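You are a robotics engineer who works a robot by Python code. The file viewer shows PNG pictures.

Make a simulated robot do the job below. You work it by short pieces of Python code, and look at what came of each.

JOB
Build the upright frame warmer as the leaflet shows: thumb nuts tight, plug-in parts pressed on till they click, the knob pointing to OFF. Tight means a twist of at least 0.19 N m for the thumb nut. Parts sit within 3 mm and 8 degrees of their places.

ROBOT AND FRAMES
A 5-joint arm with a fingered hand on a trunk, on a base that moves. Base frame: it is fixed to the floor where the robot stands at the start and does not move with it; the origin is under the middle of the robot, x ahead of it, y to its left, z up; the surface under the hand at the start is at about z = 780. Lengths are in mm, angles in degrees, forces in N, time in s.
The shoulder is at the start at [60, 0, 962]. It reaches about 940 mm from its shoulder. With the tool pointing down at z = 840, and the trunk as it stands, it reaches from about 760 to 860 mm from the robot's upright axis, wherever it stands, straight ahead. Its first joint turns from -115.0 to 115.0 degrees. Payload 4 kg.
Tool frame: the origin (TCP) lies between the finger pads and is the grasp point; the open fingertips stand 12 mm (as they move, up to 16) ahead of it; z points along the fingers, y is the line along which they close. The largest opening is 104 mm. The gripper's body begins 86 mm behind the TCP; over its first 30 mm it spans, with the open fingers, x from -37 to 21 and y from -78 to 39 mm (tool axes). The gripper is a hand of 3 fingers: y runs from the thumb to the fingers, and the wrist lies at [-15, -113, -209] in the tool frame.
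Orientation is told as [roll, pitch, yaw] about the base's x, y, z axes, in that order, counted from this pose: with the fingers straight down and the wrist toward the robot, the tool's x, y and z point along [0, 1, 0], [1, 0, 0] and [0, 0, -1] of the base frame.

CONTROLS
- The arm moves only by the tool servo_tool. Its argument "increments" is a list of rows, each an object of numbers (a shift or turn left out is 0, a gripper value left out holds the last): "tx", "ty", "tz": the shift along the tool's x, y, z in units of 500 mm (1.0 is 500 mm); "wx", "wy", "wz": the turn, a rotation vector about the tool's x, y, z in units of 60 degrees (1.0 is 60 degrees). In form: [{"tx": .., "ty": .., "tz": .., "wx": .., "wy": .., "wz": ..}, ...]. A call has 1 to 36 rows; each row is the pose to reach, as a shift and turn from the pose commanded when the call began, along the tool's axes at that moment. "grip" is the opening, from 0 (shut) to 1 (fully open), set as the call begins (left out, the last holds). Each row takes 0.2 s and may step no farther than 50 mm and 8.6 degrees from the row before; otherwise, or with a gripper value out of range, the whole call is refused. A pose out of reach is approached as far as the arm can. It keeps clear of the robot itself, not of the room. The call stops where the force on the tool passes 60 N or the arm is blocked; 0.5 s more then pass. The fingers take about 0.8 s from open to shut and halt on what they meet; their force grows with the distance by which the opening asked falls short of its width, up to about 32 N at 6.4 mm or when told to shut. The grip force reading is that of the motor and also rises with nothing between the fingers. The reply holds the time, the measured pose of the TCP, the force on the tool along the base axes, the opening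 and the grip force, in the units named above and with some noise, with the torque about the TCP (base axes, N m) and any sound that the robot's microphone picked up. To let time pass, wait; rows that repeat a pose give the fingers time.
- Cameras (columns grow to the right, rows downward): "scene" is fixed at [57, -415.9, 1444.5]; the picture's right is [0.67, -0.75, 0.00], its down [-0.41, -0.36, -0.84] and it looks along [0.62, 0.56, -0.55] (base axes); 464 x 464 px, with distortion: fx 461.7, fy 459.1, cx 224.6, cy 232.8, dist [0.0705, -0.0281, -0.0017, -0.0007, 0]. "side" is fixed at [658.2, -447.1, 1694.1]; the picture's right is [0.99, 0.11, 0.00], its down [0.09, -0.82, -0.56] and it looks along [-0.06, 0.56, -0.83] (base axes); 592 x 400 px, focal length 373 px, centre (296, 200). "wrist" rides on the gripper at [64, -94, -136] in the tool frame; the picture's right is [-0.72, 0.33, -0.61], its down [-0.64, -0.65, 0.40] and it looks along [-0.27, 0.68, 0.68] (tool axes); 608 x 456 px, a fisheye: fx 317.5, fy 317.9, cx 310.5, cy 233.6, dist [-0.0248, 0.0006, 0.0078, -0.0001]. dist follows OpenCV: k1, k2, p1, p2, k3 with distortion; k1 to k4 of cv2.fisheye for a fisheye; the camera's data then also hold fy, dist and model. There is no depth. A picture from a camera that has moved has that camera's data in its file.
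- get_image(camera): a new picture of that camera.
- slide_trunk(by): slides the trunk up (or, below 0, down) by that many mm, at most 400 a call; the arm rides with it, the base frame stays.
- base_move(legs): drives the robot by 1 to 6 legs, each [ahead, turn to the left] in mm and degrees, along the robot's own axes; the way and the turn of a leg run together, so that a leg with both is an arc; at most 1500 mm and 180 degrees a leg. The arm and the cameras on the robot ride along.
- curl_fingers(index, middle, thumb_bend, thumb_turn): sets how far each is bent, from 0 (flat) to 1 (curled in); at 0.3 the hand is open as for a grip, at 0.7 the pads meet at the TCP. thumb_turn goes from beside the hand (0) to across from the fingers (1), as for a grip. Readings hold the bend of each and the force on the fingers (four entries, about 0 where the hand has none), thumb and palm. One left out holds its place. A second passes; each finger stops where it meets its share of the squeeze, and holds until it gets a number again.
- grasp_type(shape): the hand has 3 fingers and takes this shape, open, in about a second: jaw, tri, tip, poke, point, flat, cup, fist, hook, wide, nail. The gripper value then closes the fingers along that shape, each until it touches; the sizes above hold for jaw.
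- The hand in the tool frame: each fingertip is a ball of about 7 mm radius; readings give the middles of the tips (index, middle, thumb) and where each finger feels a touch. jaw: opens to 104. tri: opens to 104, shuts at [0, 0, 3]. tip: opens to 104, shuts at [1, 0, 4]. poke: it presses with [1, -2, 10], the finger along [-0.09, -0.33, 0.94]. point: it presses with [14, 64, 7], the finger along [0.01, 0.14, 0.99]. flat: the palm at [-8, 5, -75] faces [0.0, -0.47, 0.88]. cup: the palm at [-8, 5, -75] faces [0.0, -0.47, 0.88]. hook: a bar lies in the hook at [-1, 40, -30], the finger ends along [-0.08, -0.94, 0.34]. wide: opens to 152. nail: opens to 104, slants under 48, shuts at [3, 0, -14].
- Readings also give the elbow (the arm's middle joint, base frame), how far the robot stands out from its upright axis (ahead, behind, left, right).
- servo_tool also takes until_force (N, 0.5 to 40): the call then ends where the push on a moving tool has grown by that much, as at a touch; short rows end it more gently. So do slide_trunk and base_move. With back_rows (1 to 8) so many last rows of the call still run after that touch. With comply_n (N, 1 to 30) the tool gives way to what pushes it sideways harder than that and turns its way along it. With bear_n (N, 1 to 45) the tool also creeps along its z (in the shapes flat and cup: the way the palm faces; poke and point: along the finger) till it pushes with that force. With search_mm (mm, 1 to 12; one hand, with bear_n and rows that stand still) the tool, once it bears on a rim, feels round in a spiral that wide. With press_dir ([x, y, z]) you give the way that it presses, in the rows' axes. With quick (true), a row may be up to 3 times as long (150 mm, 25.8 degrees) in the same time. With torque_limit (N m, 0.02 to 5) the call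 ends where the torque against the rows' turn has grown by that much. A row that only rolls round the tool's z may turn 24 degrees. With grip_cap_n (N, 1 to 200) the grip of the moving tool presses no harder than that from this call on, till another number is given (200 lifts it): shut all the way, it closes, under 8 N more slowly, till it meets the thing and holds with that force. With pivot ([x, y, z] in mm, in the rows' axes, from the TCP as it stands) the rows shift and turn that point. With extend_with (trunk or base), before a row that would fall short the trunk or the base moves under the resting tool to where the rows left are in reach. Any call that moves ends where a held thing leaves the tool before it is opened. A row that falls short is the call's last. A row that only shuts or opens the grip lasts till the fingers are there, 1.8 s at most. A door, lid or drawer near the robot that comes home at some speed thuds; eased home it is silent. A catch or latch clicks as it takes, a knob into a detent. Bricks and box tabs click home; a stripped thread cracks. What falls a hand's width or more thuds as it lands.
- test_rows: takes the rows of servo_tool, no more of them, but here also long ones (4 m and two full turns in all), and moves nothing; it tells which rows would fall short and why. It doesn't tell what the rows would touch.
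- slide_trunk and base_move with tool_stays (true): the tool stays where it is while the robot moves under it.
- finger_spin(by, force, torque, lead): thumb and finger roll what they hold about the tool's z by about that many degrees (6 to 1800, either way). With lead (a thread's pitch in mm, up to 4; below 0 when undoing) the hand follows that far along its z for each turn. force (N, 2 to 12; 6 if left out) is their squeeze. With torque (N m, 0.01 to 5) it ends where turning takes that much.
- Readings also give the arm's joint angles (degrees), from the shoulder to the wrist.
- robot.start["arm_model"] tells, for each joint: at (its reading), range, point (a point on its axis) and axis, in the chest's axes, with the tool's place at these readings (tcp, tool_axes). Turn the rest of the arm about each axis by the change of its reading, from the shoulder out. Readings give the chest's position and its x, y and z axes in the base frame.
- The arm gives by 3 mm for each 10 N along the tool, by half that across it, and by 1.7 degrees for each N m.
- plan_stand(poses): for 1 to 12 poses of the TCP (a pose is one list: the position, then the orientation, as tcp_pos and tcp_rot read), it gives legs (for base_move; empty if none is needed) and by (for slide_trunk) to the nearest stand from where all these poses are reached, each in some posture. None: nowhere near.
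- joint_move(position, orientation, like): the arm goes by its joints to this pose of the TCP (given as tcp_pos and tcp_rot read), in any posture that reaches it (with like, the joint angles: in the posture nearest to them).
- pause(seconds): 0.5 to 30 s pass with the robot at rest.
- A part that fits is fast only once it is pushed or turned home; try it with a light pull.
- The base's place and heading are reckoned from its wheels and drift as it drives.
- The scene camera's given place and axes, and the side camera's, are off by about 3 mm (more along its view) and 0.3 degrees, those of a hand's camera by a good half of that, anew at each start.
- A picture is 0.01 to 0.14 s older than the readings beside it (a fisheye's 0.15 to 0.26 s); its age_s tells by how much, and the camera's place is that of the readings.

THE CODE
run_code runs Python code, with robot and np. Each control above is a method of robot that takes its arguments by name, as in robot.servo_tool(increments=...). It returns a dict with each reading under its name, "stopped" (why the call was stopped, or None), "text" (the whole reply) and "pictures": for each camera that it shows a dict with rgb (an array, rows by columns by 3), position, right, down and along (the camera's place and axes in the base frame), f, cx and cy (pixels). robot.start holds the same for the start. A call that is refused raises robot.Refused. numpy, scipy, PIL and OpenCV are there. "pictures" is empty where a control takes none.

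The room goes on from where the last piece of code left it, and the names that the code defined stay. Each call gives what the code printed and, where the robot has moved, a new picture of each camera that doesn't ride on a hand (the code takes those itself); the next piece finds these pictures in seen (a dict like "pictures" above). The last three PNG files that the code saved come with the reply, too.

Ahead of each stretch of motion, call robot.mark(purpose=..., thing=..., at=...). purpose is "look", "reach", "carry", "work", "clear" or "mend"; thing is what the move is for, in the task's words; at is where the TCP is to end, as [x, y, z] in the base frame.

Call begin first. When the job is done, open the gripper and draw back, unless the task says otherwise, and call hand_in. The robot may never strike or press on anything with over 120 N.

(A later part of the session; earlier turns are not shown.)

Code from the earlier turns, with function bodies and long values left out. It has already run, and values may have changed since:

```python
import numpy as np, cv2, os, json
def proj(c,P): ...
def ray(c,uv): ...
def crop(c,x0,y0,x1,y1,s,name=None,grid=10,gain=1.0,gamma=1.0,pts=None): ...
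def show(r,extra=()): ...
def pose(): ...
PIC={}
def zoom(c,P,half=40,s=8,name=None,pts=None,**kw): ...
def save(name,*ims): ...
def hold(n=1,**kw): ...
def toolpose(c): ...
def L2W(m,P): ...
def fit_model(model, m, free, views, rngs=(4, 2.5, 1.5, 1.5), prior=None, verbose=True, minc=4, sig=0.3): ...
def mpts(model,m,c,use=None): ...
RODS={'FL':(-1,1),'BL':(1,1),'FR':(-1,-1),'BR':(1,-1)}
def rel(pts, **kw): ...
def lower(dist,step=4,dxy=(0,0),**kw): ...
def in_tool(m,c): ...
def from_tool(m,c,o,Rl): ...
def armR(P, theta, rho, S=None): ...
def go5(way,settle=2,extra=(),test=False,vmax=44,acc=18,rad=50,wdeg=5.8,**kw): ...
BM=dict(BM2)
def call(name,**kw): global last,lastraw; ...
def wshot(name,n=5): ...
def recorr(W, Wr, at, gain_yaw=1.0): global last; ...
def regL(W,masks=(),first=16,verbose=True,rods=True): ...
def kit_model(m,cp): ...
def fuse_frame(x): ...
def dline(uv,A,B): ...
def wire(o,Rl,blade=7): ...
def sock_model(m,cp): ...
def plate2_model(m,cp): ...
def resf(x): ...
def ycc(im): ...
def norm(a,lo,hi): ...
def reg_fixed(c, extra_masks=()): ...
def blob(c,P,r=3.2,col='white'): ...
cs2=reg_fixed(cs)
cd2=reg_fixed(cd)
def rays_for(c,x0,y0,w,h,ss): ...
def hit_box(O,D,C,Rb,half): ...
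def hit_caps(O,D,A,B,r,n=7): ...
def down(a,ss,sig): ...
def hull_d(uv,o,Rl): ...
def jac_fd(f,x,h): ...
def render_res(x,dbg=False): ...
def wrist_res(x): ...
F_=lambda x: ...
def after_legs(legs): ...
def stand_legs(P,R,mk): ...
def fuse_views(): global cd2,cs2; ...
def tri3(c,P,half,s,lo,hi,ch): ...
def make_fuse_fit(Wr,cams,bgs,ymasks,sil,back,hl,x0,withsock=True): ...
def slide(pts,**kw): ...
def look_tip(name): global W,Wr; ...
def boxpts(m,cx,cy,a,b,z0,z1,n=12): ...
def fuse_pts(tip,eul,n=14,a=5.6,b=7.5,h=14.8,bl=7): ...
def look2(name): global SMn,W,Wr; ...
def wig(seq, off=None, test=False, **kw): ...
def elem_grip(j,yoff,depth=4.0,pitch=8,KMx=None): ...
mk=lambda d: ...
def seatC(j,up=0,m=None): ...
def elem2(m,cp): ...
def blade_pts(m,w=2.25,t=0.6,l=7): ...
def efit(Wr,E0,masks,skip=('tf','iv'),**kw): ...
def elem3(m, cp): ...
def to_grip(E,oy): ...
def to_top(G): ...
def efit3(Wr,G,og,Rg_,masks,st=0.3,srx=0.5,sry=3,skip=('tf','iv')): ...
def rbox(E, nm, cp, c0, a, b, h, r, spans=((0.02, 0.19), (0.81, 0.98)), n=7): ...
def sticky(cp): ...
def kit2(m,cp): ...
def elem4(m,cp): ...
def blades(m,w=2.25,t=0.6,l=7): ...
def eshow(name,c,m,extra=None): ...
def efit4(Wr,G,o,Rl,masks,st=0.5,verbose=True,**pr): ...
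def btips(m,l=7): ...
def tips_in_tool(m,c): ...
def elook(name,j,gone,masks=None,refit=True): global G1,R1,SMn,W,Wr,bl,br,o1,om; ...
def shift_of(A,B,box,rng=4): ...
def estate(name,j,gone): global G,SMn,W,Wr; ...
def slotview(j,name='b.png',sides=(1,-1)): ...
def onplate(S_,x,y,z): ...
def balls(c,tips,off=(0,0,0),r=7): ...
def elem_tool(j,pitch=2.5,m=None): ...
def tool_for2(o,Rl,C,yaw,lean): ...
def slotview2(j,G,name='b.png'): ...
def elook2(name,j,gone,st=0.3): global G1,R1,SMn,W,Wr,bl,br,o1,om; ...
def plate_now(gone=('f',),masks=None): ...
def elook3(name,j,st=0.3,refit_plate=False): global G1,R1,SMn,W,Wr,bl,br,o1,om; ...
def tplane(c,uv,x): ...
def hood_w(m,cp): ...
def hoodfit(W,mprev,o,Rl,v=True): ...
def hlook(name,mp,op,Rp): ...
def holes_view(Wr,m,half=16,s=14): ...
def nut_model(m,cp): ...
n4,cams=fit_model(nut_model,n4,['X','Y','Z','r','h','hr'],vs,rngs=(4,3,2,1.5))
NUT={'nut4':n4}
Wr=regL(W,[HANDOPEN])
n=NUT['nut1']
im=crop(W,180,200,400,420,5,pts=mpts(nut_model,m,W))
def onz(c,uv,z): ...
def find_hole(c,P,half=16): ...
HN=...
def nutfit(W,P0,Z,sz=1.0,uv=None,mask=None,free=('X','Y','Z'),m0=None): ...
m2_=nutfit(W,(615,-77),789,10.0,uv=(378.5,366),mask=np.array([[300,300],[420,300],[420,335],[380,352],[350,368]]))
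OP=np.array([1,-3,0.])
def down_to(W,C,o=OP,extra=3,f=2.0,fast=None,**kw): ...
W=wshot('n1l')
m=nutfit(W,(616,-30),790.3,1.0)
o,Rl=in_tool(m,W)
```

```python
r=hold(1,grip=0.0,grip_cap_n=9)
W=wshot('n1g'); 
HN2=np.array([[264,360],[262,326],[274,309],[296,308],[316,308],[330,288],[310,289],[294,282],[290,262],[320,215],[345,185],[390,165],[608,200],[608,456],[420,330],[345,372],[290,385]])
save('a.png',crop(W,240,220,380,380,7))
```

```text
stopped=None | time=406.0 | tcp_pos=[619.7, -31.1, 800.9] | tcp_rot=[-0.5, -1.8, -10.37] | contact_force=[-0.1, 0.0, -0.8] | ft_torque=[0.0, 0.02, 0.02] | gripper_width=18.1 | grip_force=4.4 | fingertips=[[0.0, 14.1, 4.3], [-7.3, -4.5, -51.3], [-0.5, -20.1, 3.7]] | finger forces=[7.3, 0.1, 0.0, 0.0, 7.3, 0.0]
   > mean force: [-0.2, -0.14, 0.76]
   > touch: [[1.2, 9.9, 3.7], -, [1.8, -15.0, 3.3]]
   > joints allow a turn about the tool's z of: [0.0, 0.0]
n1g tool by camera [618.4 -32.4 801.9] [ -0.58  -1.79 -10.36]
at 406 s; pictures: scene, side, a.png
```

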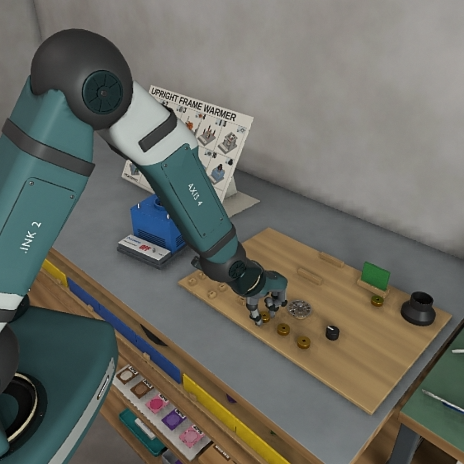

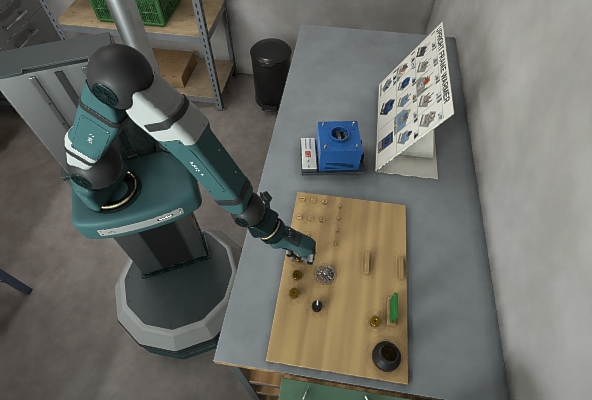

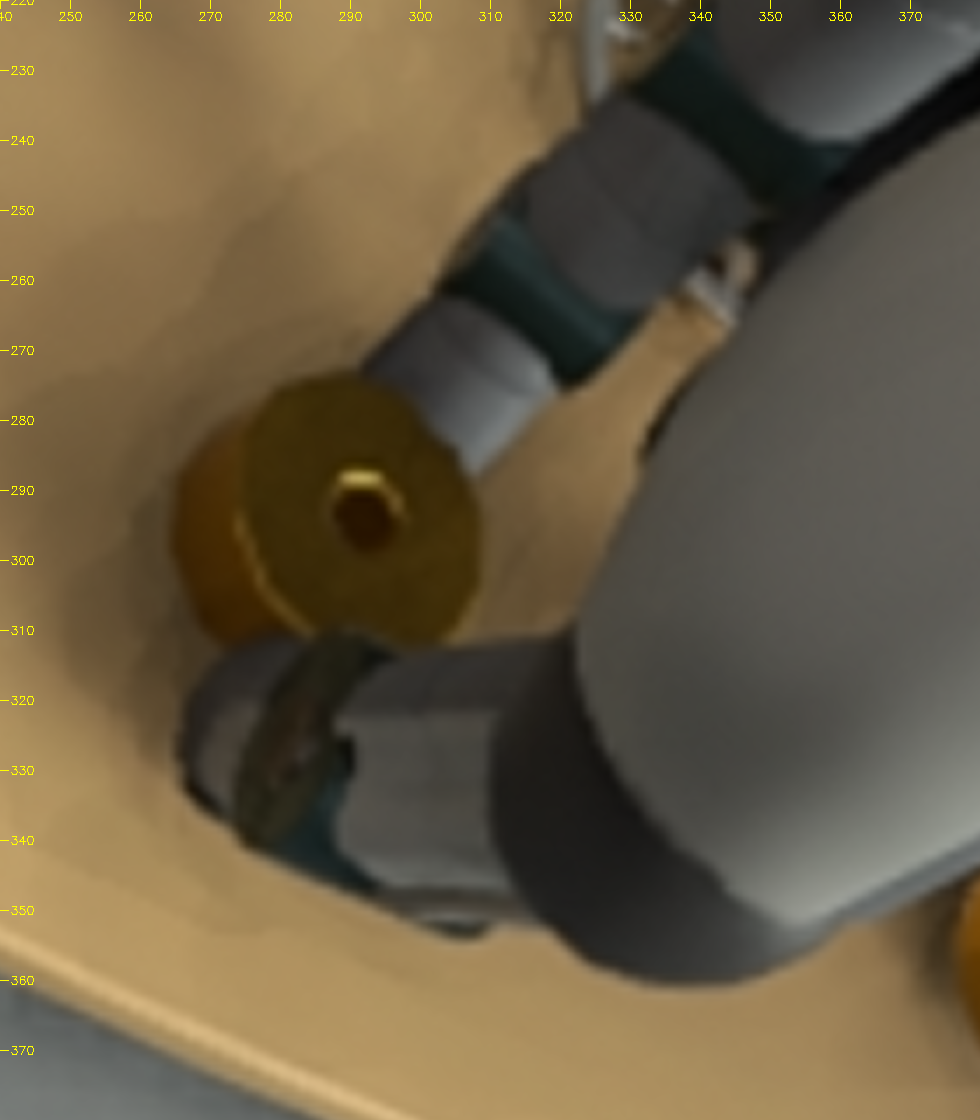

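```python
HN2=np.array([[262,360],[262,324],[274,309],[296,308],[316,308],[330,288],[312,291],[309,285],[303,276],[292,269],[290,262],[320,215],[345,185],[390,165],[608,200],[608,456],[420,330],[345,372],[290,385]])
def nut_in_hand(W,m0,sz=1.5,mask=None):
    p,R=toolpose(W); uv=find_hole(W,p+R@[1,-3,0]); 
    m=dict(m0); m.setdefault('rx',0); m.setdefault('ry',0); top=L2W(m,[0,0,m['h']]); q=onz(W,uv,top[2]); m['X']+=q[0]-top[0]; m['Y']+=q[1]-top[1]
    m,c=fit_model(nut_model,m,['X','Y','Z','rx','ry'],[dict(cam=W,masks=[HN2 if mask is None else mask])],rngs=(2.5,2,1.5),prior={'Z':(m0['Z'],sz)})
    o,Rl=in_tool(m,W); print('top in tool',(o+Rl@[0,0,m['h']]).round(2),'bottom',o.round(2)); return m,o,Rl
def tips_pts(W,off=(1,-2,-2),r=7):
    p,R=toolpose(W); out=[]
    for t in W['tips'][[0,2]]:
        C=p+R@(t+off); d=C-W['position']; d/=np.linalg.norm(d); u=np.cross(d,[0,0,1]); u/=np.linalg.norm(u); v=np.cross(d,u); a=np.linspace(0,6.28,30)
        out.append(C+r*(np.cos(a)[:,None]*u+np.sin(a)[:,None]*v)); out.append(C[None])
    return np.concatenate(out)
ml,_,_=nut_in_hand(PIC['n1l'],m,mask=HN)
mg,og_,Rg_=nut_in_hand(W,m)
save('a.png',crop(PIC['n1l'],250,240,340,360,9,pts=np.r_[mpts(nut_model,ml,W),tips_pts(PIC['n1l'])],gain=1.5),crop(W,250,240,340,360,9,pts=np.r_[mpts(nut_model,mg,W),tips_pts(W)],gain=1.5))
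```

```text
{'X': '616.03±0.63', 'Y': '-29.57±0.55', 'Z': '791.81±0.87', 'rx': '2.92±1.43', 'ry': '-0.18±1.25'}
  view n 54 med 0.28 adj [0. 0. 0. 0. 0. 0.]
top in tool [ 1.26 -3.3  -0.42] bottom [ 1.87 -3.69  9.75]
{'X': '617.00±0.76', 'Y': '-28.70±0.57', 'Z': '791.86±0.96', 'rx': '1.31±1.11', 'ry': '-0.57±1.88'}
  view n 50 med 0.26 adj [0. 0. 0. 0. 0. 0.]
top in tool [ 3.11 -2.07 -0.23] bottom [ 3.46 -2.33  9.96]
at 406 s; pictures: a.png
```

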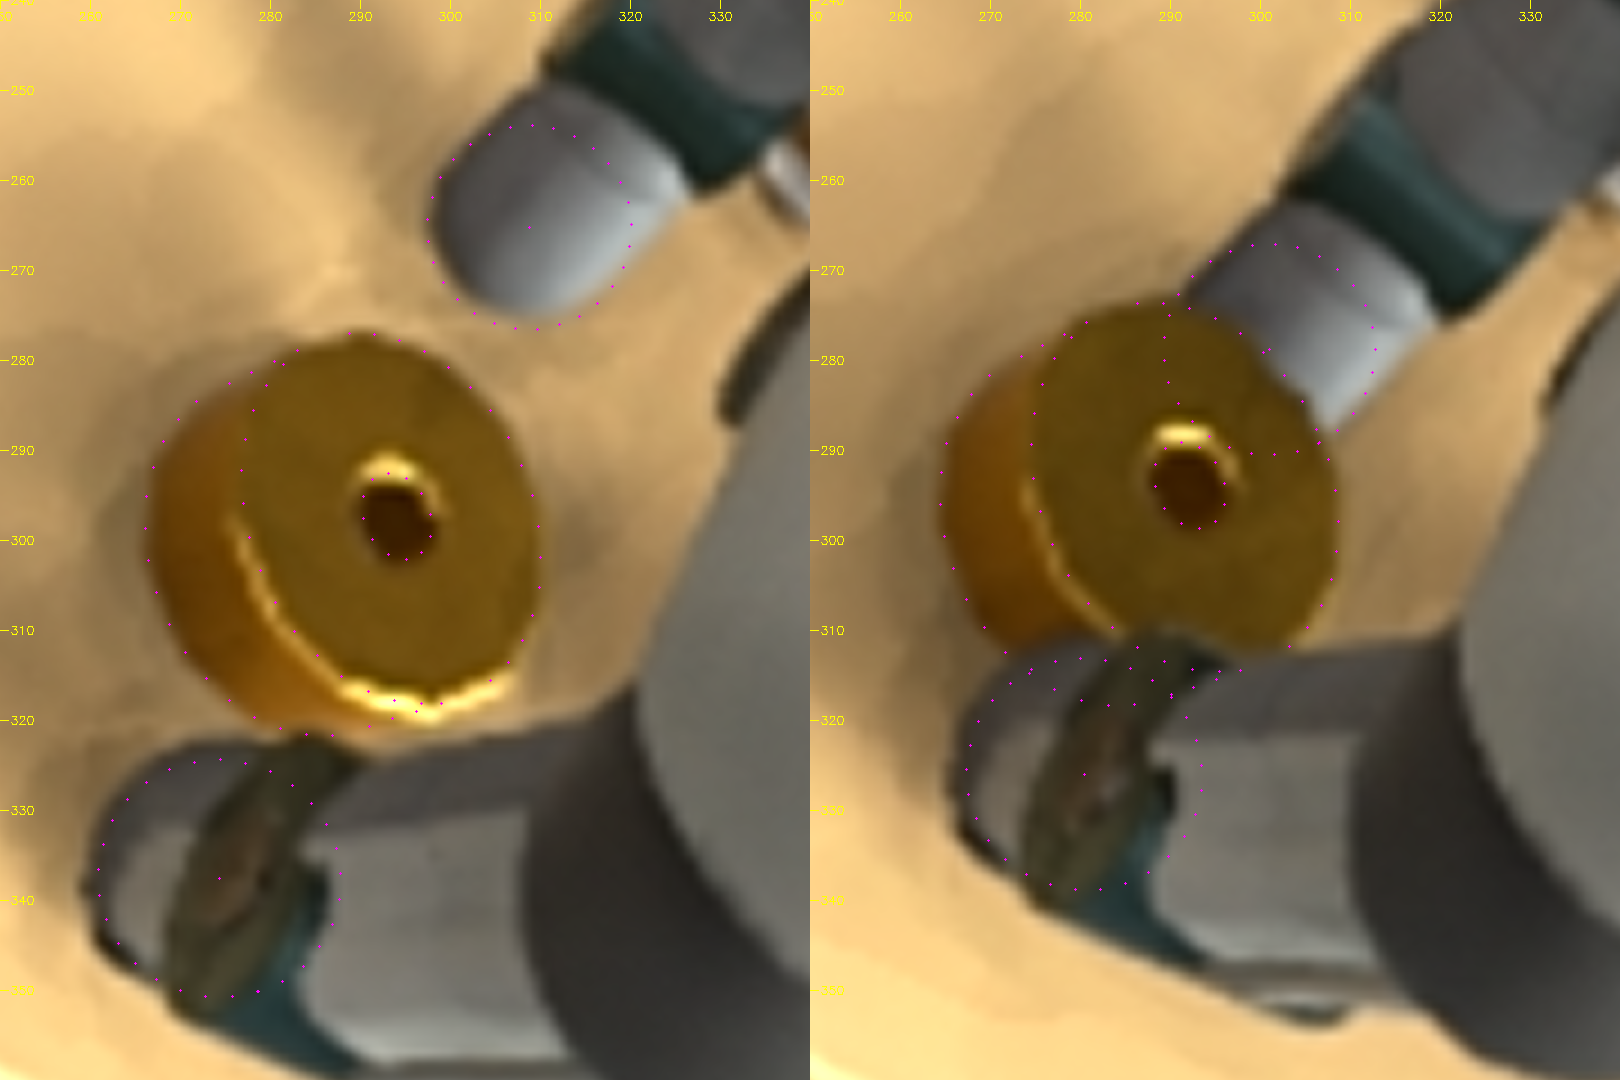

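```python
def rodtop(k): sx,sy=RODS[k]; return L2W(BM,[45.95*sx,45.92*sy,BM['h']])
def tcp_for(C,o,th=39,rho=0):
    P=np.asarray(C,float).copy()
    for _ in range(3): P=np.asarray(C,float)-armR(P,th,rho)@o
    return P
C=rodtop('BL'); P=tcp_for(C+[0,0,20],np.array([3.1,-2.1,-0.2])); p=pose()[0]
robot.mark(purpose='carry',thing='thumb nut',at=[float(P[0]),float(P[1]),907.0])
r=go5([[p[0],p[1],860,39,0],[675,190,935,39,0],[P[0],P[1],940,39,0],[*P,39,0]],acc=12,rad=40,extra=['fingertips','finger forces'])
W=wshot('n1p'); Wr=regL(W,[HN2,np.array([[260,270],[315,270],[315,320],[260,320]])])
mp,op,Rp=nut_in_hand(Wr,from_tool(mg,Wr,og_,Rg_))
save('a.png',crop(Wr,0,0,608,456,2.2,grid=50))
a=np.linspace(0,6.28,17)
save('b.png',crop(Wr,240,240,340,360,9,pts=np.r_[mpts(nut_model,mp,Wr),tips_pts(Wr),C+3*np.c_[np.cos(a),np.sin(a),0*a]],gain=1.5))
```

```text
stopped=None | time=409.8 | tcp_pos=[738.9, 388.3, 920.6] | tcp_rot=[0.0, -2.5, 28.03] | contact_force=[-0.1, -1.0, 0.7] | ft_torque=[-0.02, 0.0, 0.0] | gripper_width=18.0 | grip_force=3.8 | fingertips=[[1.4, 15.1, 5.0], [-8.2, -3.1, -56.2], [1.1, -20.5, 3.4]] | finger forces=[3.7, 0.0, 0.1, 0.0, 3.5, 0.0]
   > mean force: [-0.06, -0.08, -0.53]
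   > touch: [[1.9, 10.2, 3.9], -, [3.4, -13.7, 3.4]]
   > joints allow a turn about the tool's z of: [0.0, 0.0]
n1p tool by camera [739.6 387.4 920. ] [-0.02 -2.48 27.98]
regL {'leaf': 89, 'panel': 11} med 0.022 adj [ 0.25  1.14  0.29 -0.11  0.14  0.13] sd [0.03 0.02 0.04] tool [739.9  388.54 920.27] [-0.05 -2.3  28.11]
{'X': '737.33±0.81', 'Y': '391.21±0.21', 'Z': '909.83±0.84', 'rx': '-2.59±1.24', 'ry': '-3.05±1.60'}
  view n 51 med 0.18 adj [0. 0. 0. 0. 0. 0.]
top in tool [ 3.92 -1.63  0.2 ] bottom [ 3.58 -1.43 10.4 ]
at 410 s; pictures: scene, side, a.png, b.png
```

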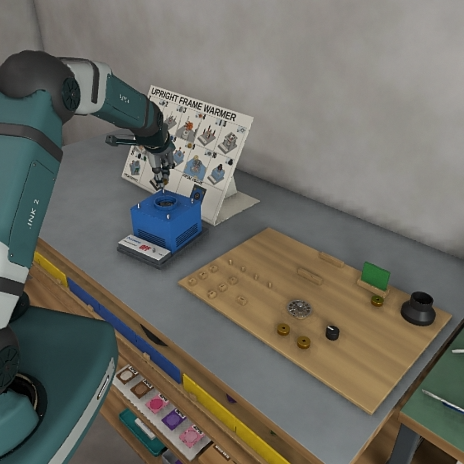

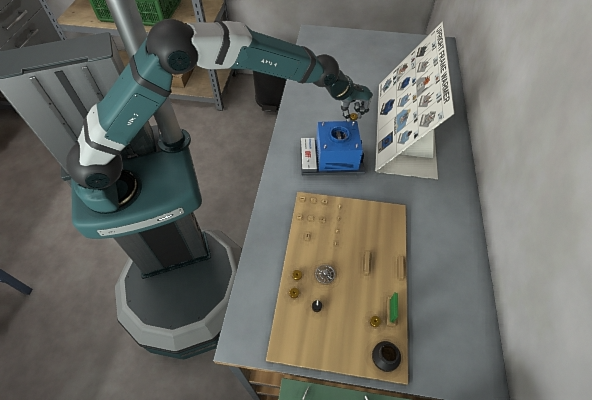

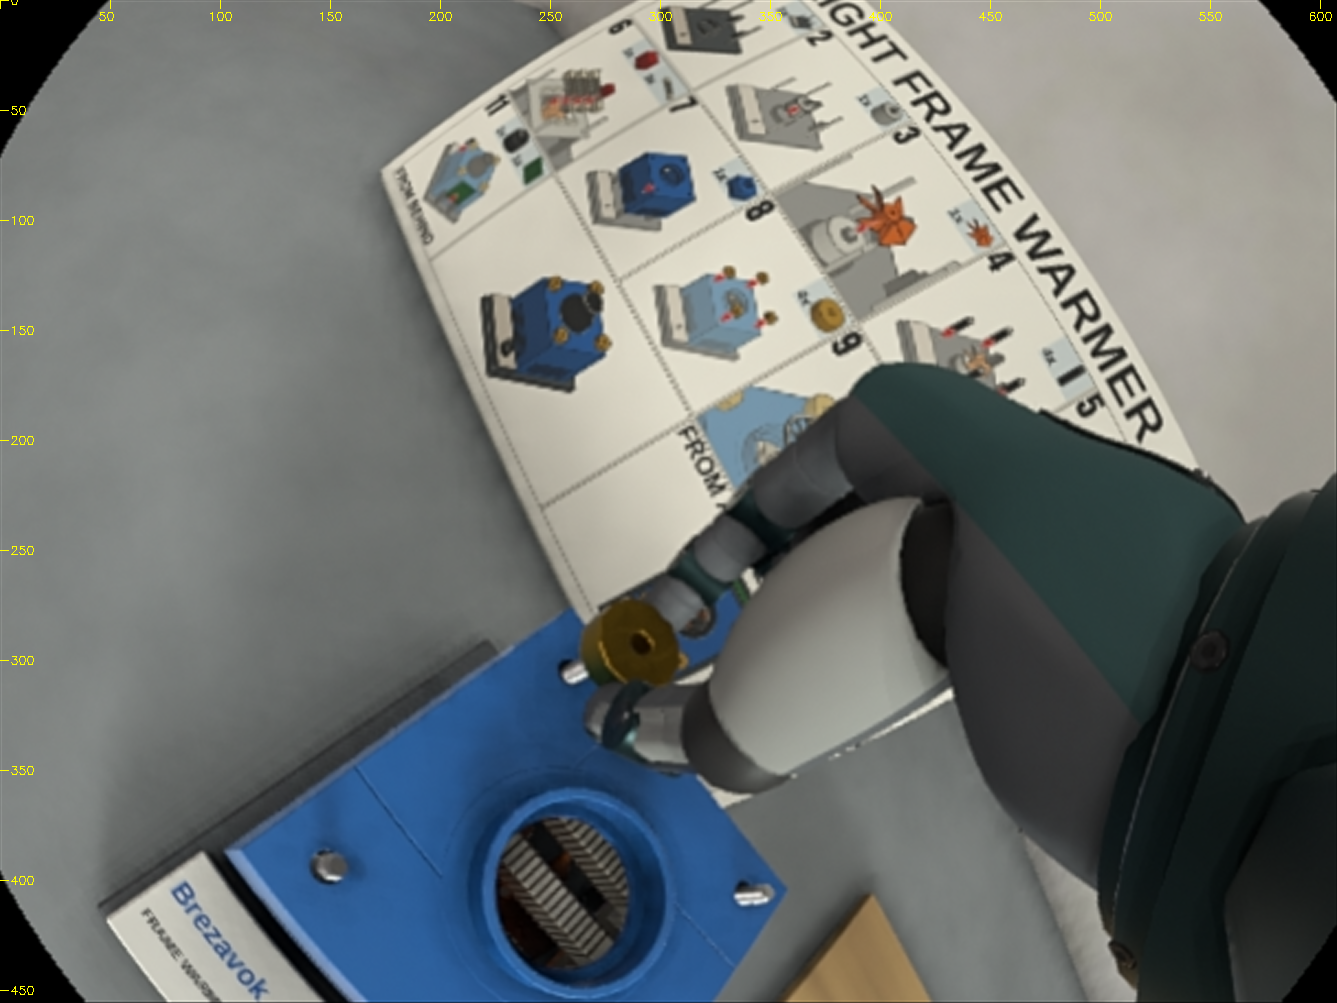

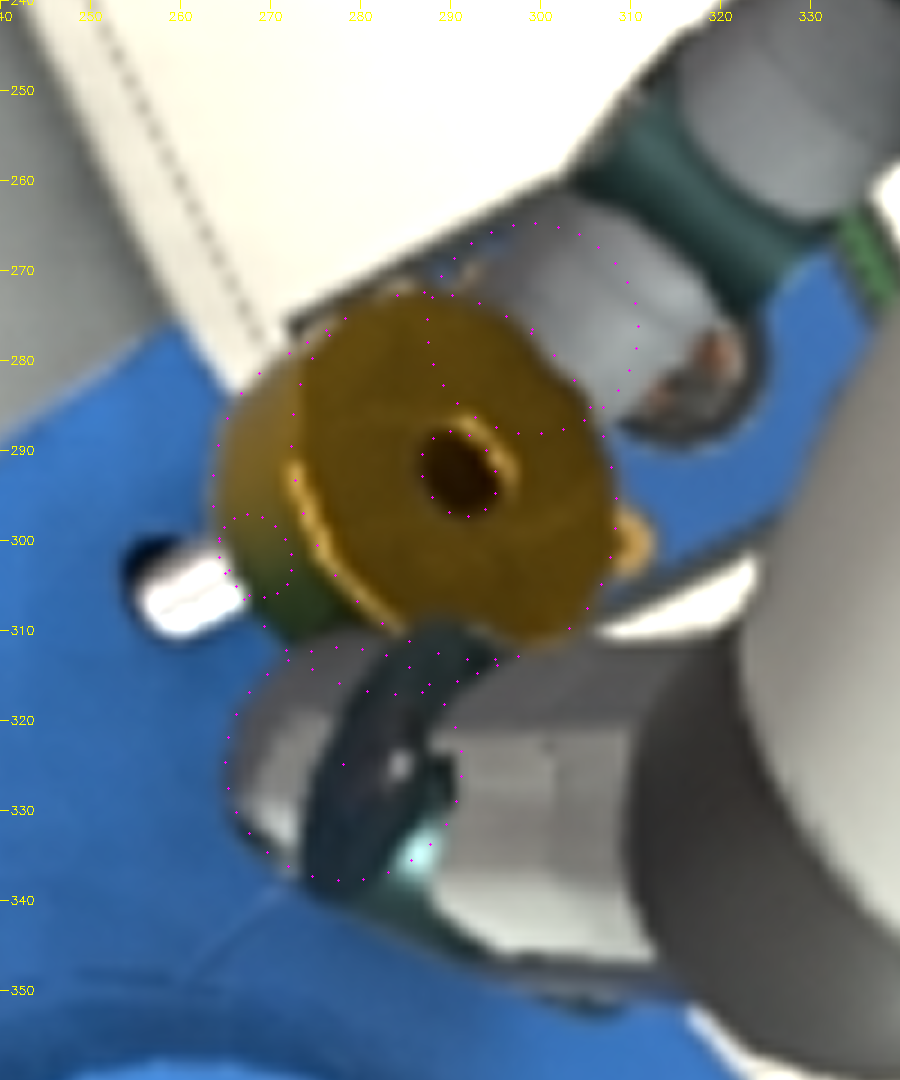

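```python
fuse_views()
a=np.linspace(0,6.28,17); ring=lambda C,r=3:C+r*np.c_[np.cos(a),np.sin(a),0*a]
pts=np.r_[mpts(nut_model,mp,cd2),ring(C)]
save('a.png',zoom(cd2,C+[0,0,12],14,28,pts=pts,gain=1.3),zoom(cs2,C+[0,0,12],18,22,pts=np.r_[mpts(nut_model,mp,cs2),ring(C)],gain=1.3))
save('b.png',zoom(cd2,C+[0,0,12],14,28,gain=1.3),zoom(cs2,C+[0,0,12],18,22,gain=1.3))
```

```text
at 410 s; pictures: a.png, b.png
```

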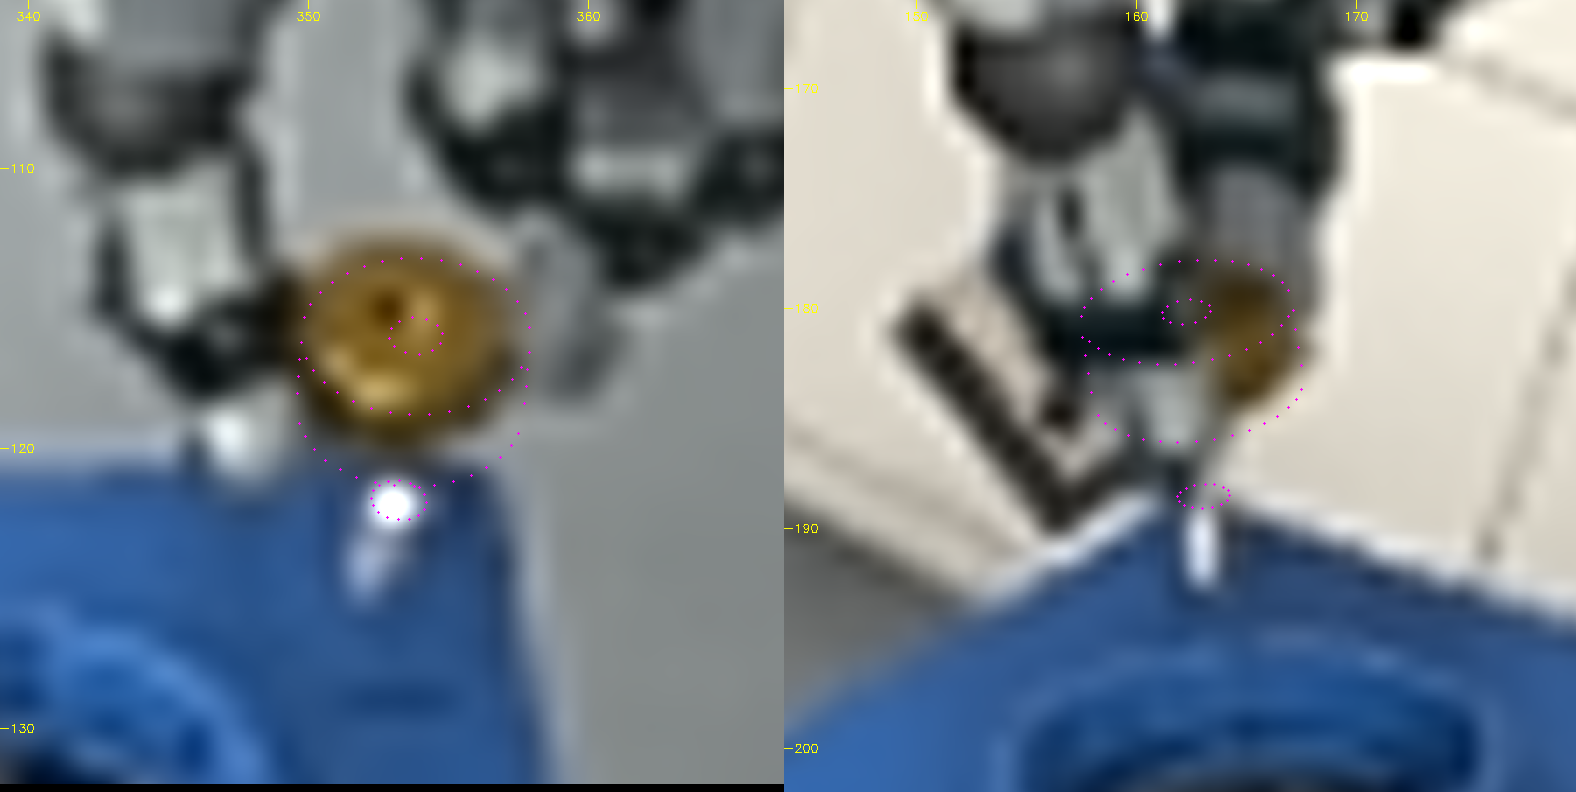

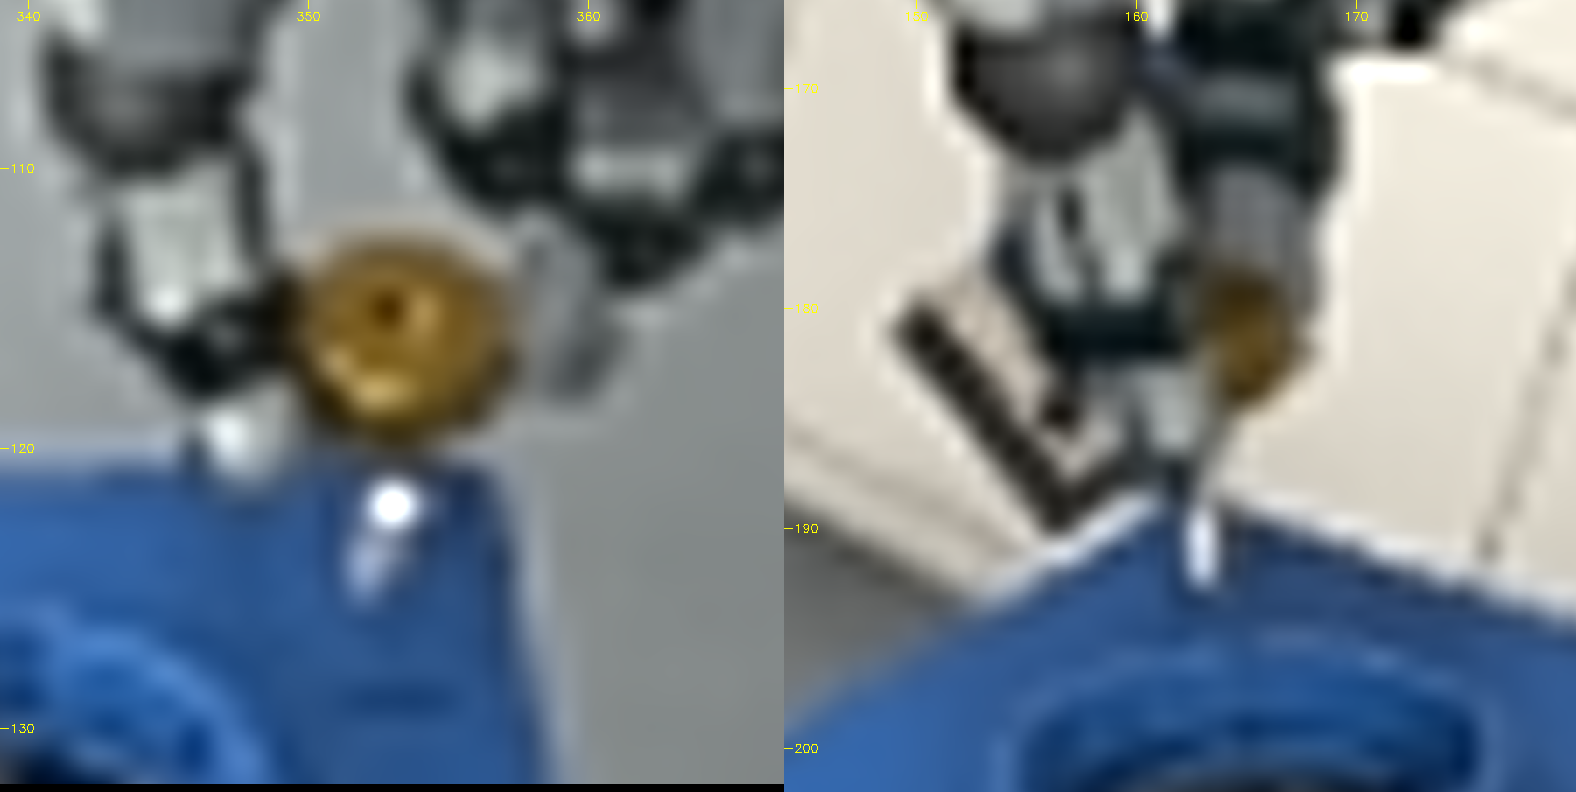

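```python
def finger_masks(c,W,r=8.5,off=(1,-2,-2)):
    # outlines of both distal links as seen by camera c
    p,R=toolpose(W); out=[]
    for t,s in zip(W['tips'][[0,2]],(1,-1)):
        P=[]
        for q in (t+off,t+off+np.array([0,10*s,-14])):
            C=p+R@q; d=C-np.asarray(c['position']); d/=np.linalg.norm(d); u=np.cross(d,[0,0,1]); u/=np.linalg.norm(u); v=np.cross(d,u); P.append(C+r*(np.cos(a)[:,None]*u+np.sin(a)[:,None]*v))
        out.append(cv2.convexHull(proj(c,np.concatenate(P)).astype(np.float32))[:,0])
    return out
m0=dict(mp); m0['X']-=2.2; m0['Z']+=2.7; m0['r']=11.75; m0['h']=10
vs=[dict(cam=Wr,masks=[HN2]),dict(cam=cd2,masks=finger_masks(cd2,Wr,6),skip=('hole','top_near'),rs=0.7),dict(cam=cs2,masks=finger_masks(cs2,Wr,9)[1:],use=('bot','side'),rs=0.7)]
mj,cams=fit_model(nut_model,m0,['X','Y','Z','rx','ry','r','h'],vs,rngs=(2,1.5,1.5),prior={'h':(10,0.3)})
print('top',L2W(mj,[0,0,mj['h']]).round(2),'collar',L2W(mj,[0,0,-3.5]).round(2),'rod',C.round(2))
oj,Rj=in_tool(mj,Wr); print((oj+Rj@[0,0,mj['h']]).round(2))
save('a.png',zoom(cd2,C+[0,0,12],14,22,pts=mpts(nut_model,mj,cd2),gain=1.3),zoom(cs2,C+[0,0,12],14,22,pts=mpts(nut_model,mj,cs2),gain=1.3),zoom(Wr,L2W(mj,[0,0,5]),30,10,pts=mpts(nut_model,mj,Wr),gain=1.5))
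```

```text
{'X': '735.23±0.44', 'Y': '391.30±0.22', 'Z': '912.36±0.49', 'rx': '-2.22±1.28', 'ry': '-2.47±1.76', 'r': '11.81±0.14', 'h': '9.96±0.26'}
  view n 52 med 0.19 adj [0. 0. 0. 0. 0. 0.]
  view n 31 med 0.29 adj [0. 0. 0. 0. 0. 0.]
  view n 7 med 0.12 adj [0. 0. 0. 0. 0. 0.]
top [734.66 391.34 922.3 ] collar [735.44 391.29 908.87] rod [737.89 392.42 895.42]
[ 4.93 -3.22 -2.16]
at 410 s; pictures: a.png
```

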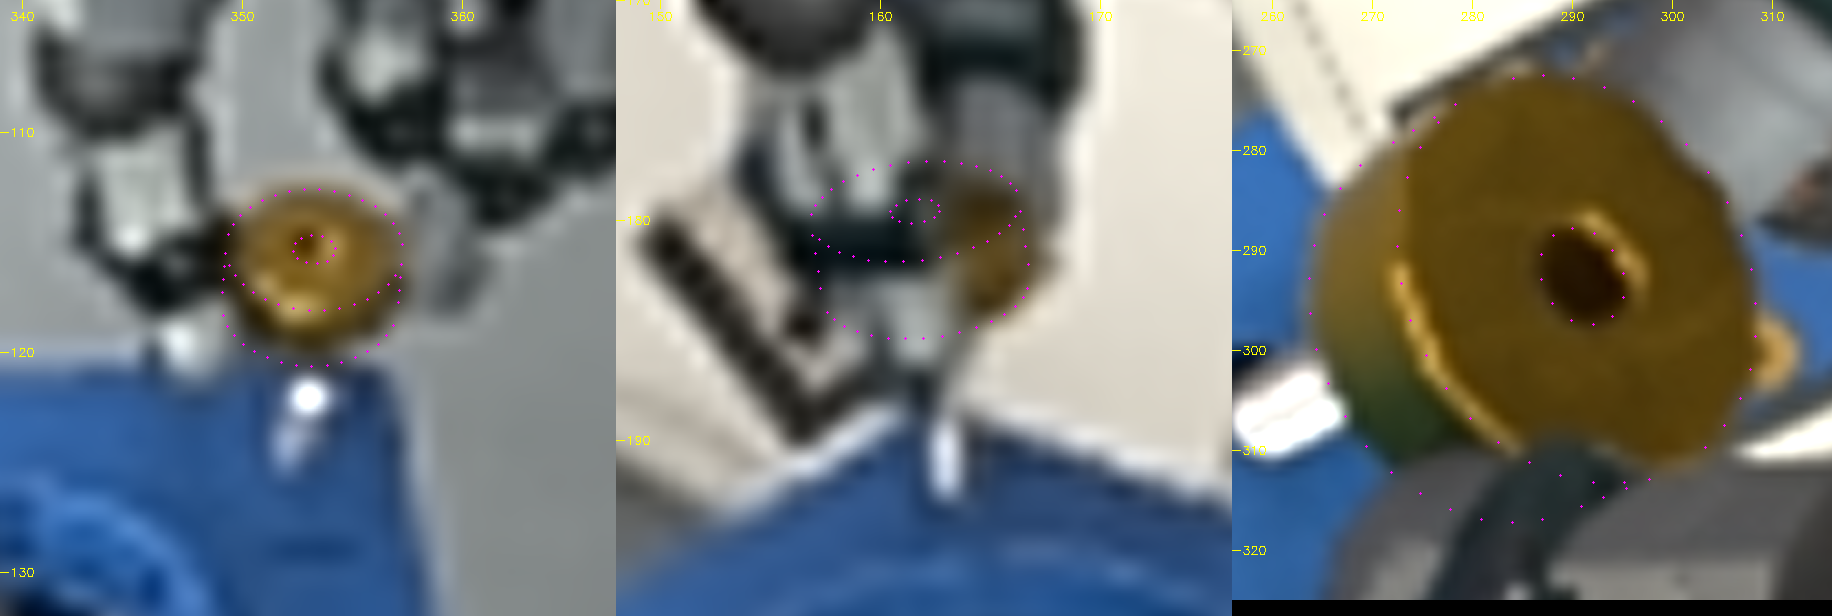

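```python
recorr(W,Wr,pose()[0])
d=C-np.array([735.1,391.3,908.9])
r=rel([[d[0]*0.8,d[1]*0.8,-2.5],[d[0],d[1],-6],[d[0],d[1],-9.5],[d[0],d[1],-12],[d[0],d[1],-14],[d[0],d[1],-16],[d[0],d[1],-18],[d[0],d[1],-20]],until_force=2,extra=['fingertips','finger forces'])
W=wshot('n1q'); NB=np.array([[260,270],[315,270],[315,320],[260,320]]); Wr=regL(W,[HN2,NB])
mq,oq,Rq=nut_in_hand(Wr,from_tool(mj,Wr,oj,Rj),sz=0.7)
print('top',L2W(mq,[0,0,mq['h']]).round(2),'collar',L2W(mq,[0,0,-3.5]).round(2),'rod',C.round(2))
fuse_views()
save('a.png',zoom(cd2,C+[0,0,6],14,22,pts=mpts(nut_model,mq,cd2),gain=1.3),zoom(cs2,C+[0,0,6],14,22,pts=mpts(nut_model,mq,cs2),gain=1.3),zoom(Wr,L2W(mq,[0,0,5]),35,9,pts=np.r_[mpts(nut_model,mq,Wr),ring(C)],gain=1.5))
```

```text
recorr by [0.22 1.14 0.  ] 0.13  total at 700,200: [  2.4 -11.6   0. ] -0.94
stopped=None | time=411.7 | tcp_pos=[742.6, 390.6, 900.4] | tcp_rot=[0.0, -2.5, 28.16] | contact_force=[-1.2, -1.2, 1.2] | ft_torque=[-0.02, -0.02, 0.0] | gripper_width=17.3 | grip_force=3.9 | fingertips=[[1.5, 14.2, 3.6], [-8.2, -3.1, -56.2], [-0.4, -20.0, 3.1]] | finger forces=[3.5, 0.0, 0.0, 0.0, 4.6, 0.1]
   > touch: [[0.7, 9.4, 5.0], -, [2.0, -13.3, 2.9]]
   > joints allow a turn about the tool's z of: [0.0, 0.0]
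n1q tool by camera [742.2 390.3 901.4] [-0.03 -2.41 28.14]
regL {'leaf': 96, 'panel': 8} med 0.028 adj [ 0.65 -0.16  1.68 -0.04  0.06 -0.03] sd [0.02 0.01 0.04] tool [742.82 390.1  903.05] [-0.04 -2.34 28.11]
{'X': '738.27±0.60', 'Y': '392.51±0.28', 'Z': '895.08±0.60', 'rx': '-5.15±1.63', 'ry': '-2.33±1.57'}
  view n 50 med 0.28 adj [0. 0. 0. 0. 0. 0.]
top in tool [ 5.08 -3.35 -2.08] bottom [ 4.28 -3.2   7.85]
top [737.4  392.96 904.99] collar [738.58 392.36 891.59] rod [737.89 392.42 895.42]
at 412 s; pictures: scene, side, a.png
```

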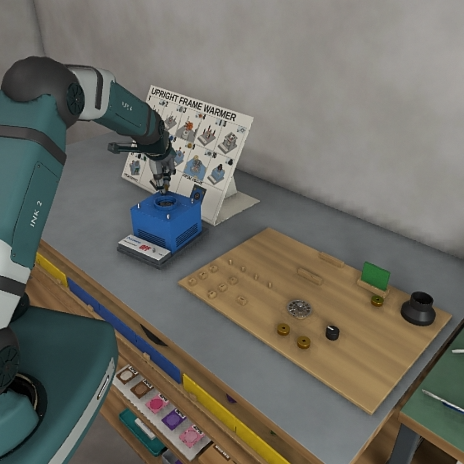

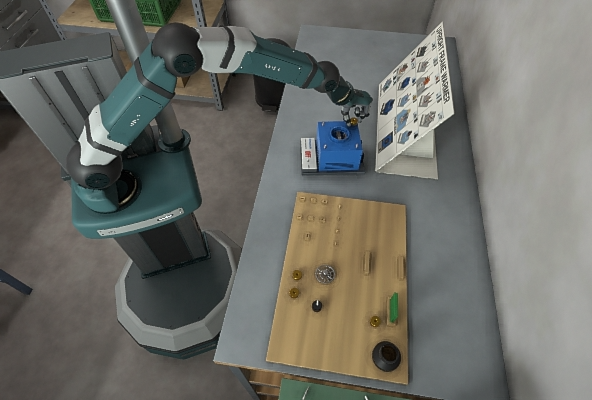

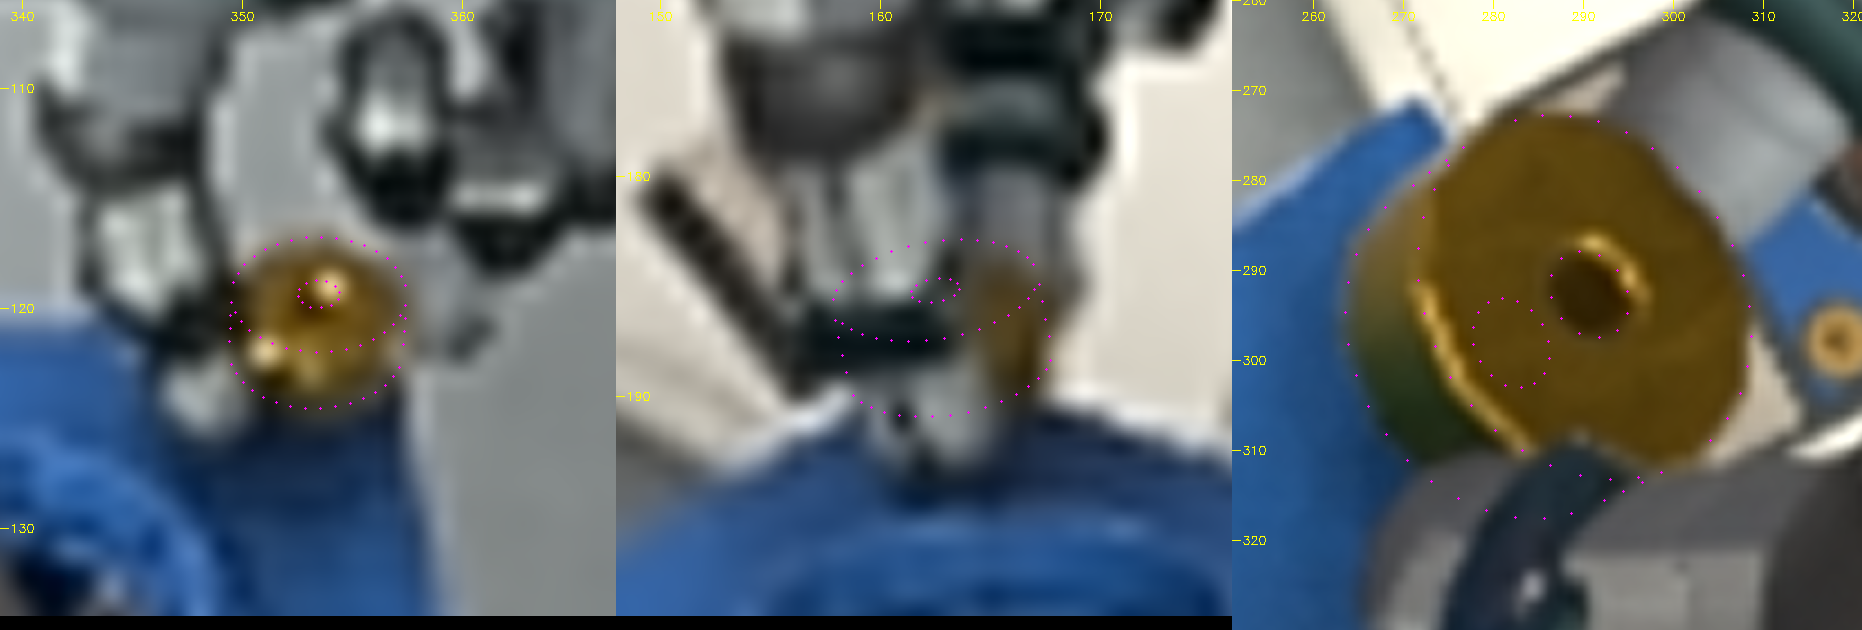

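```python
r=call('pause',seconds=0.5); show(r,['fingertips','finger forces'])
W=wshot('n1r'); Wr=regL(W,[HN2,NB])
mq,oq,Rq=nut_in_hand(Wr,from_tool(mj,Wr,oj,Rj),sz=0.7)
print('top',L2W(mq,[0,0,mq['h']]).round(2),'collar',L2W(mq,[0,0,-3.5]).round(2),'rod',C.round(2))
fuse_views()
save('a.png',zoom(cd2,C+[0,0,6],14,22,pts=mpts(nut_model,mq,cd2),gain=1.3),zoom(cs2,C+[0,0,6],14,22,pts=mpts(nut_model,mq,cs2),gain=1.3),zoom(Wr,L2W(mq,[0,0,5]),35,9,pts=np.r_[mpts(nut_model,mq,Wr),ring(C)],gain=1.5))
```

```text
stopped=None | time=412.2 | tcp_pos=[742.5, 390.6, 900.5] | tcp_rot=[0.0, -2.5, 28.16] | contact_force=[0.0, -1.2, 0.0] | ft_torque=[0.0, 0.02, 0.01] | gripper_width=17.3 | grip_force=3.9 | fingertips=[[1.5, 14.2, 3.6], [-8.2, -3.1, -56.2], [-0.4, -20.0, 3.1]] | finger forces=[3.6, 0.1, 0.0, 0.0, 4.3, 0.0]
   > mean force: [0.1, -0.71, -0.06]
   > touch: [[0.6, 8.8, 4.4], -, [2.7, -13.8, 3.3]]
n1r tool by camera [742.  390.3 901.5] [-0.03 -2.42 28.14]
regL {'leaf': 96, 'panel': 8} med 0.025 adj [ 1.18 -0.15 -0.01 -0.04  0.08 -0.04] sd [0.02 0.01 0.04] tool [743.18 390.14 901.49] [-0.03 -2.33 28.1 ]
{'X': '738.42±0.63', 'Y': '392.59±0.26', 'Z': '893.47±0.62', 'rx': '-0.36±1.43', 'ry': '-2.42±1.71'}
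  view n 52 med 0.32 adj [0. 0. 0. 0. 0. 0.]
top in tool [ 4.39 -3.39 -2.08] bottom [ 4.4  -3.37  7.88]
top [738.05 392.37 903.42] collar [738.55 392.66 889.98] rod [737.89 392.42 895.42]
at 412 s; pictures: scene, side, a.png
```

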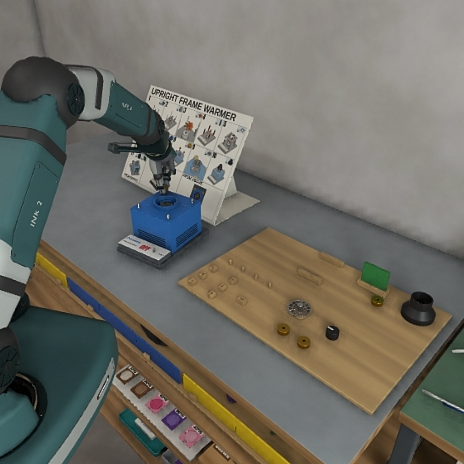

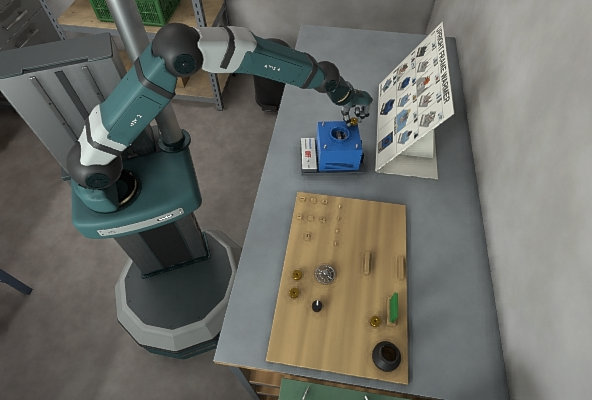

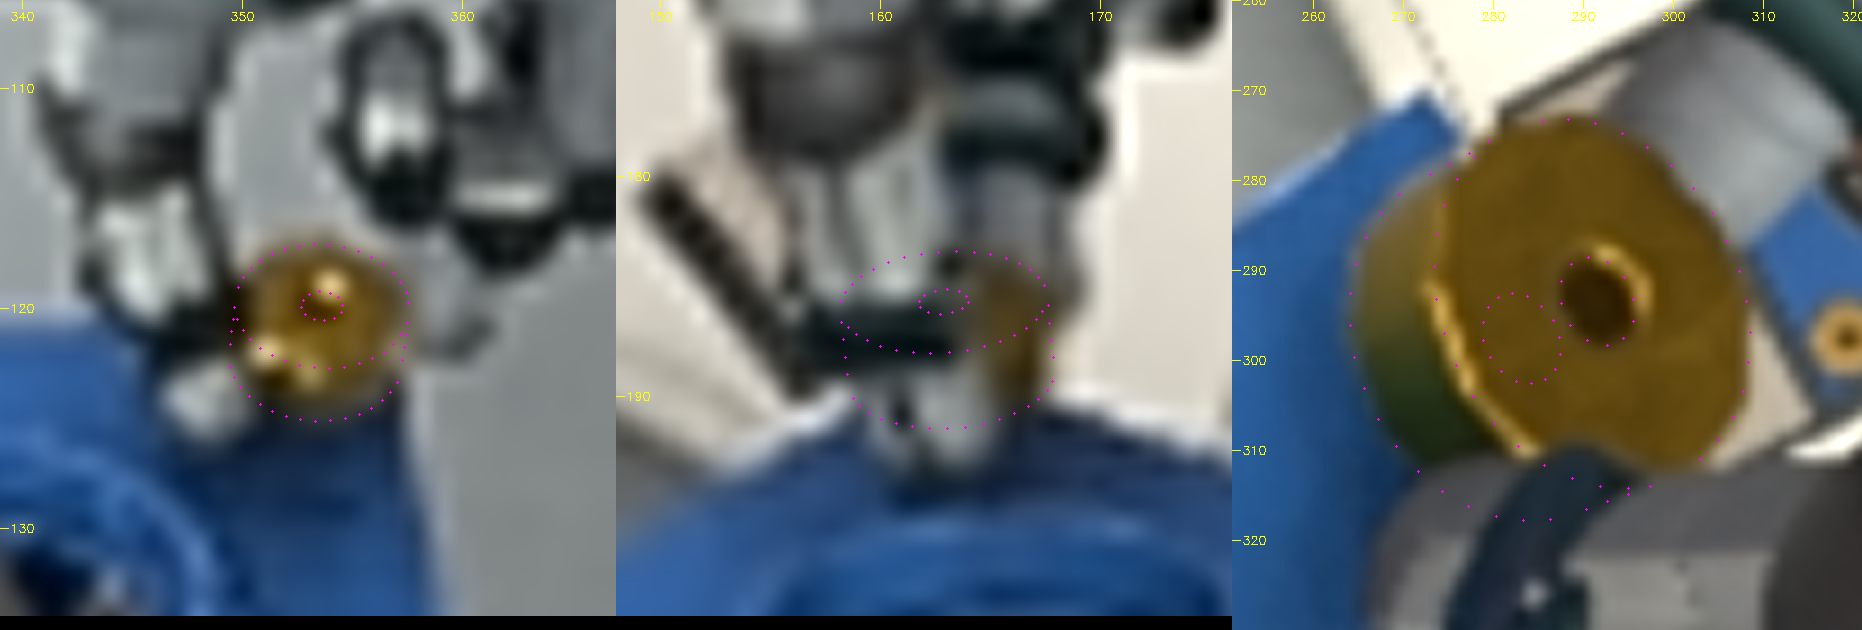

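```python
r=lower(5,step=1.25,until_force=2,extra=['fingertips','finger forces'])
r=call('pause',seconds=0.5); show(r,['fingertips','finger forces'])
W=wshot('n1s'); Wr=regL(W,[HN2,NB])
mq,oq,Rq=nut_in_hand(Wr,from_tool(mq,Wr,oq,Rq),sz=1.0)
print('top',L2W(mq,[0,0,mq['h']]).round(2),'collar',L2W(mq,[0,0,-3.5]).round(2),'rod',C.round(2))
save('a.png',zoom(Wr,L2W(mq,[0,0,5]),45,9,pts=np.r_[mpts(nut_model,mq,Wr),ring(C)],gain=1.5))
```

```text
stopped=stopped in row 3: the force on the tool changed by as much as was asked; the commanded pose now lies on the row's line, as far along as the tool got | time=413.3 | tcp_pos=[742.4, 390.7, 900.2] | tcp_rot=[0.0, -2.5, 28.16] | contact_force=[1.0, -1.9, 0.5] | ft_torque=[-0.01, 0.01, 0.02] | gripper_width=18.0 | grip_force=6.9 | fingertips=[[0.5, 13.8, 3.8], [-8.7, -2.7, -58.3], [-0.4, -20.0, 3.1]] | finger forces=[6.4, 0.0, 0.0, 0.1, 6.6, 0.1]
   > touch: [[0.8, 9.6, 3.8], -, [1.9, -14.0, 3.2]]
   > joints allow a turn about the tool's z of: [0.0, 0.0]
   > stopped in row 3: the force on the tool changed by as much as was asked; the commanded pose now lies on the row's line, as far along as the tool got
stopped=None | time=413.8 | tcp_pos=[742.3, 390.7, 900.4] | tcp_rot=[0.0, -2.5, 28.16] | contact_force=[1.7, -2.2, -0.3] | ft_torque=[-0.02, -0.05, 0.02] | gripper_width=18.3 | grip_force=4.9 | fingertips=[[0.5, 13.8, 3.8], [-9.6, -3.1, -56.8], [-0.4, -20.0, 3.1]] | finger forces=[4.2, 0.0, 0.1, 0.1, 4.9, 0.0]
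   > mean force: [1.15, -1.53, -0.07]
   > touch: [[0.9, 9.8, 4.2], -, [1.8, -14.3, 3.0]]
n1s tool by camera [741.9 390.5 901.4] [-0.03 -2.42 28.17]
regL {'leaf': 96, 'panel': 8} med 0.027 adj [ 0.96 -0.25 -0.08 -0.04  0.07 -0.04] sd [0.02 0.01 0.04] tool [742.87 390.2  901.32] [-0.04 -2.34 28.13]
{'X': '738.89±0.80', 'Y': '392.81±0.30', 'Z': '893.06±0.83', 'rx': '-0.35±1.47', 'ry': '-3.27±1.90'}
  view n 48 med 0.35 adj [0. 0. 0. 0. 0. 0.]
top in tool [ 4.14 -2.78 -1.8 ] bottom [ 4.18 -2.62  8.16]
top [738.41 392.51 903.  ] collar [739.06 392.92 889.56] rod [737.89 392.42 895.42]
at 414 s; pictures: scene, side, a.png
```

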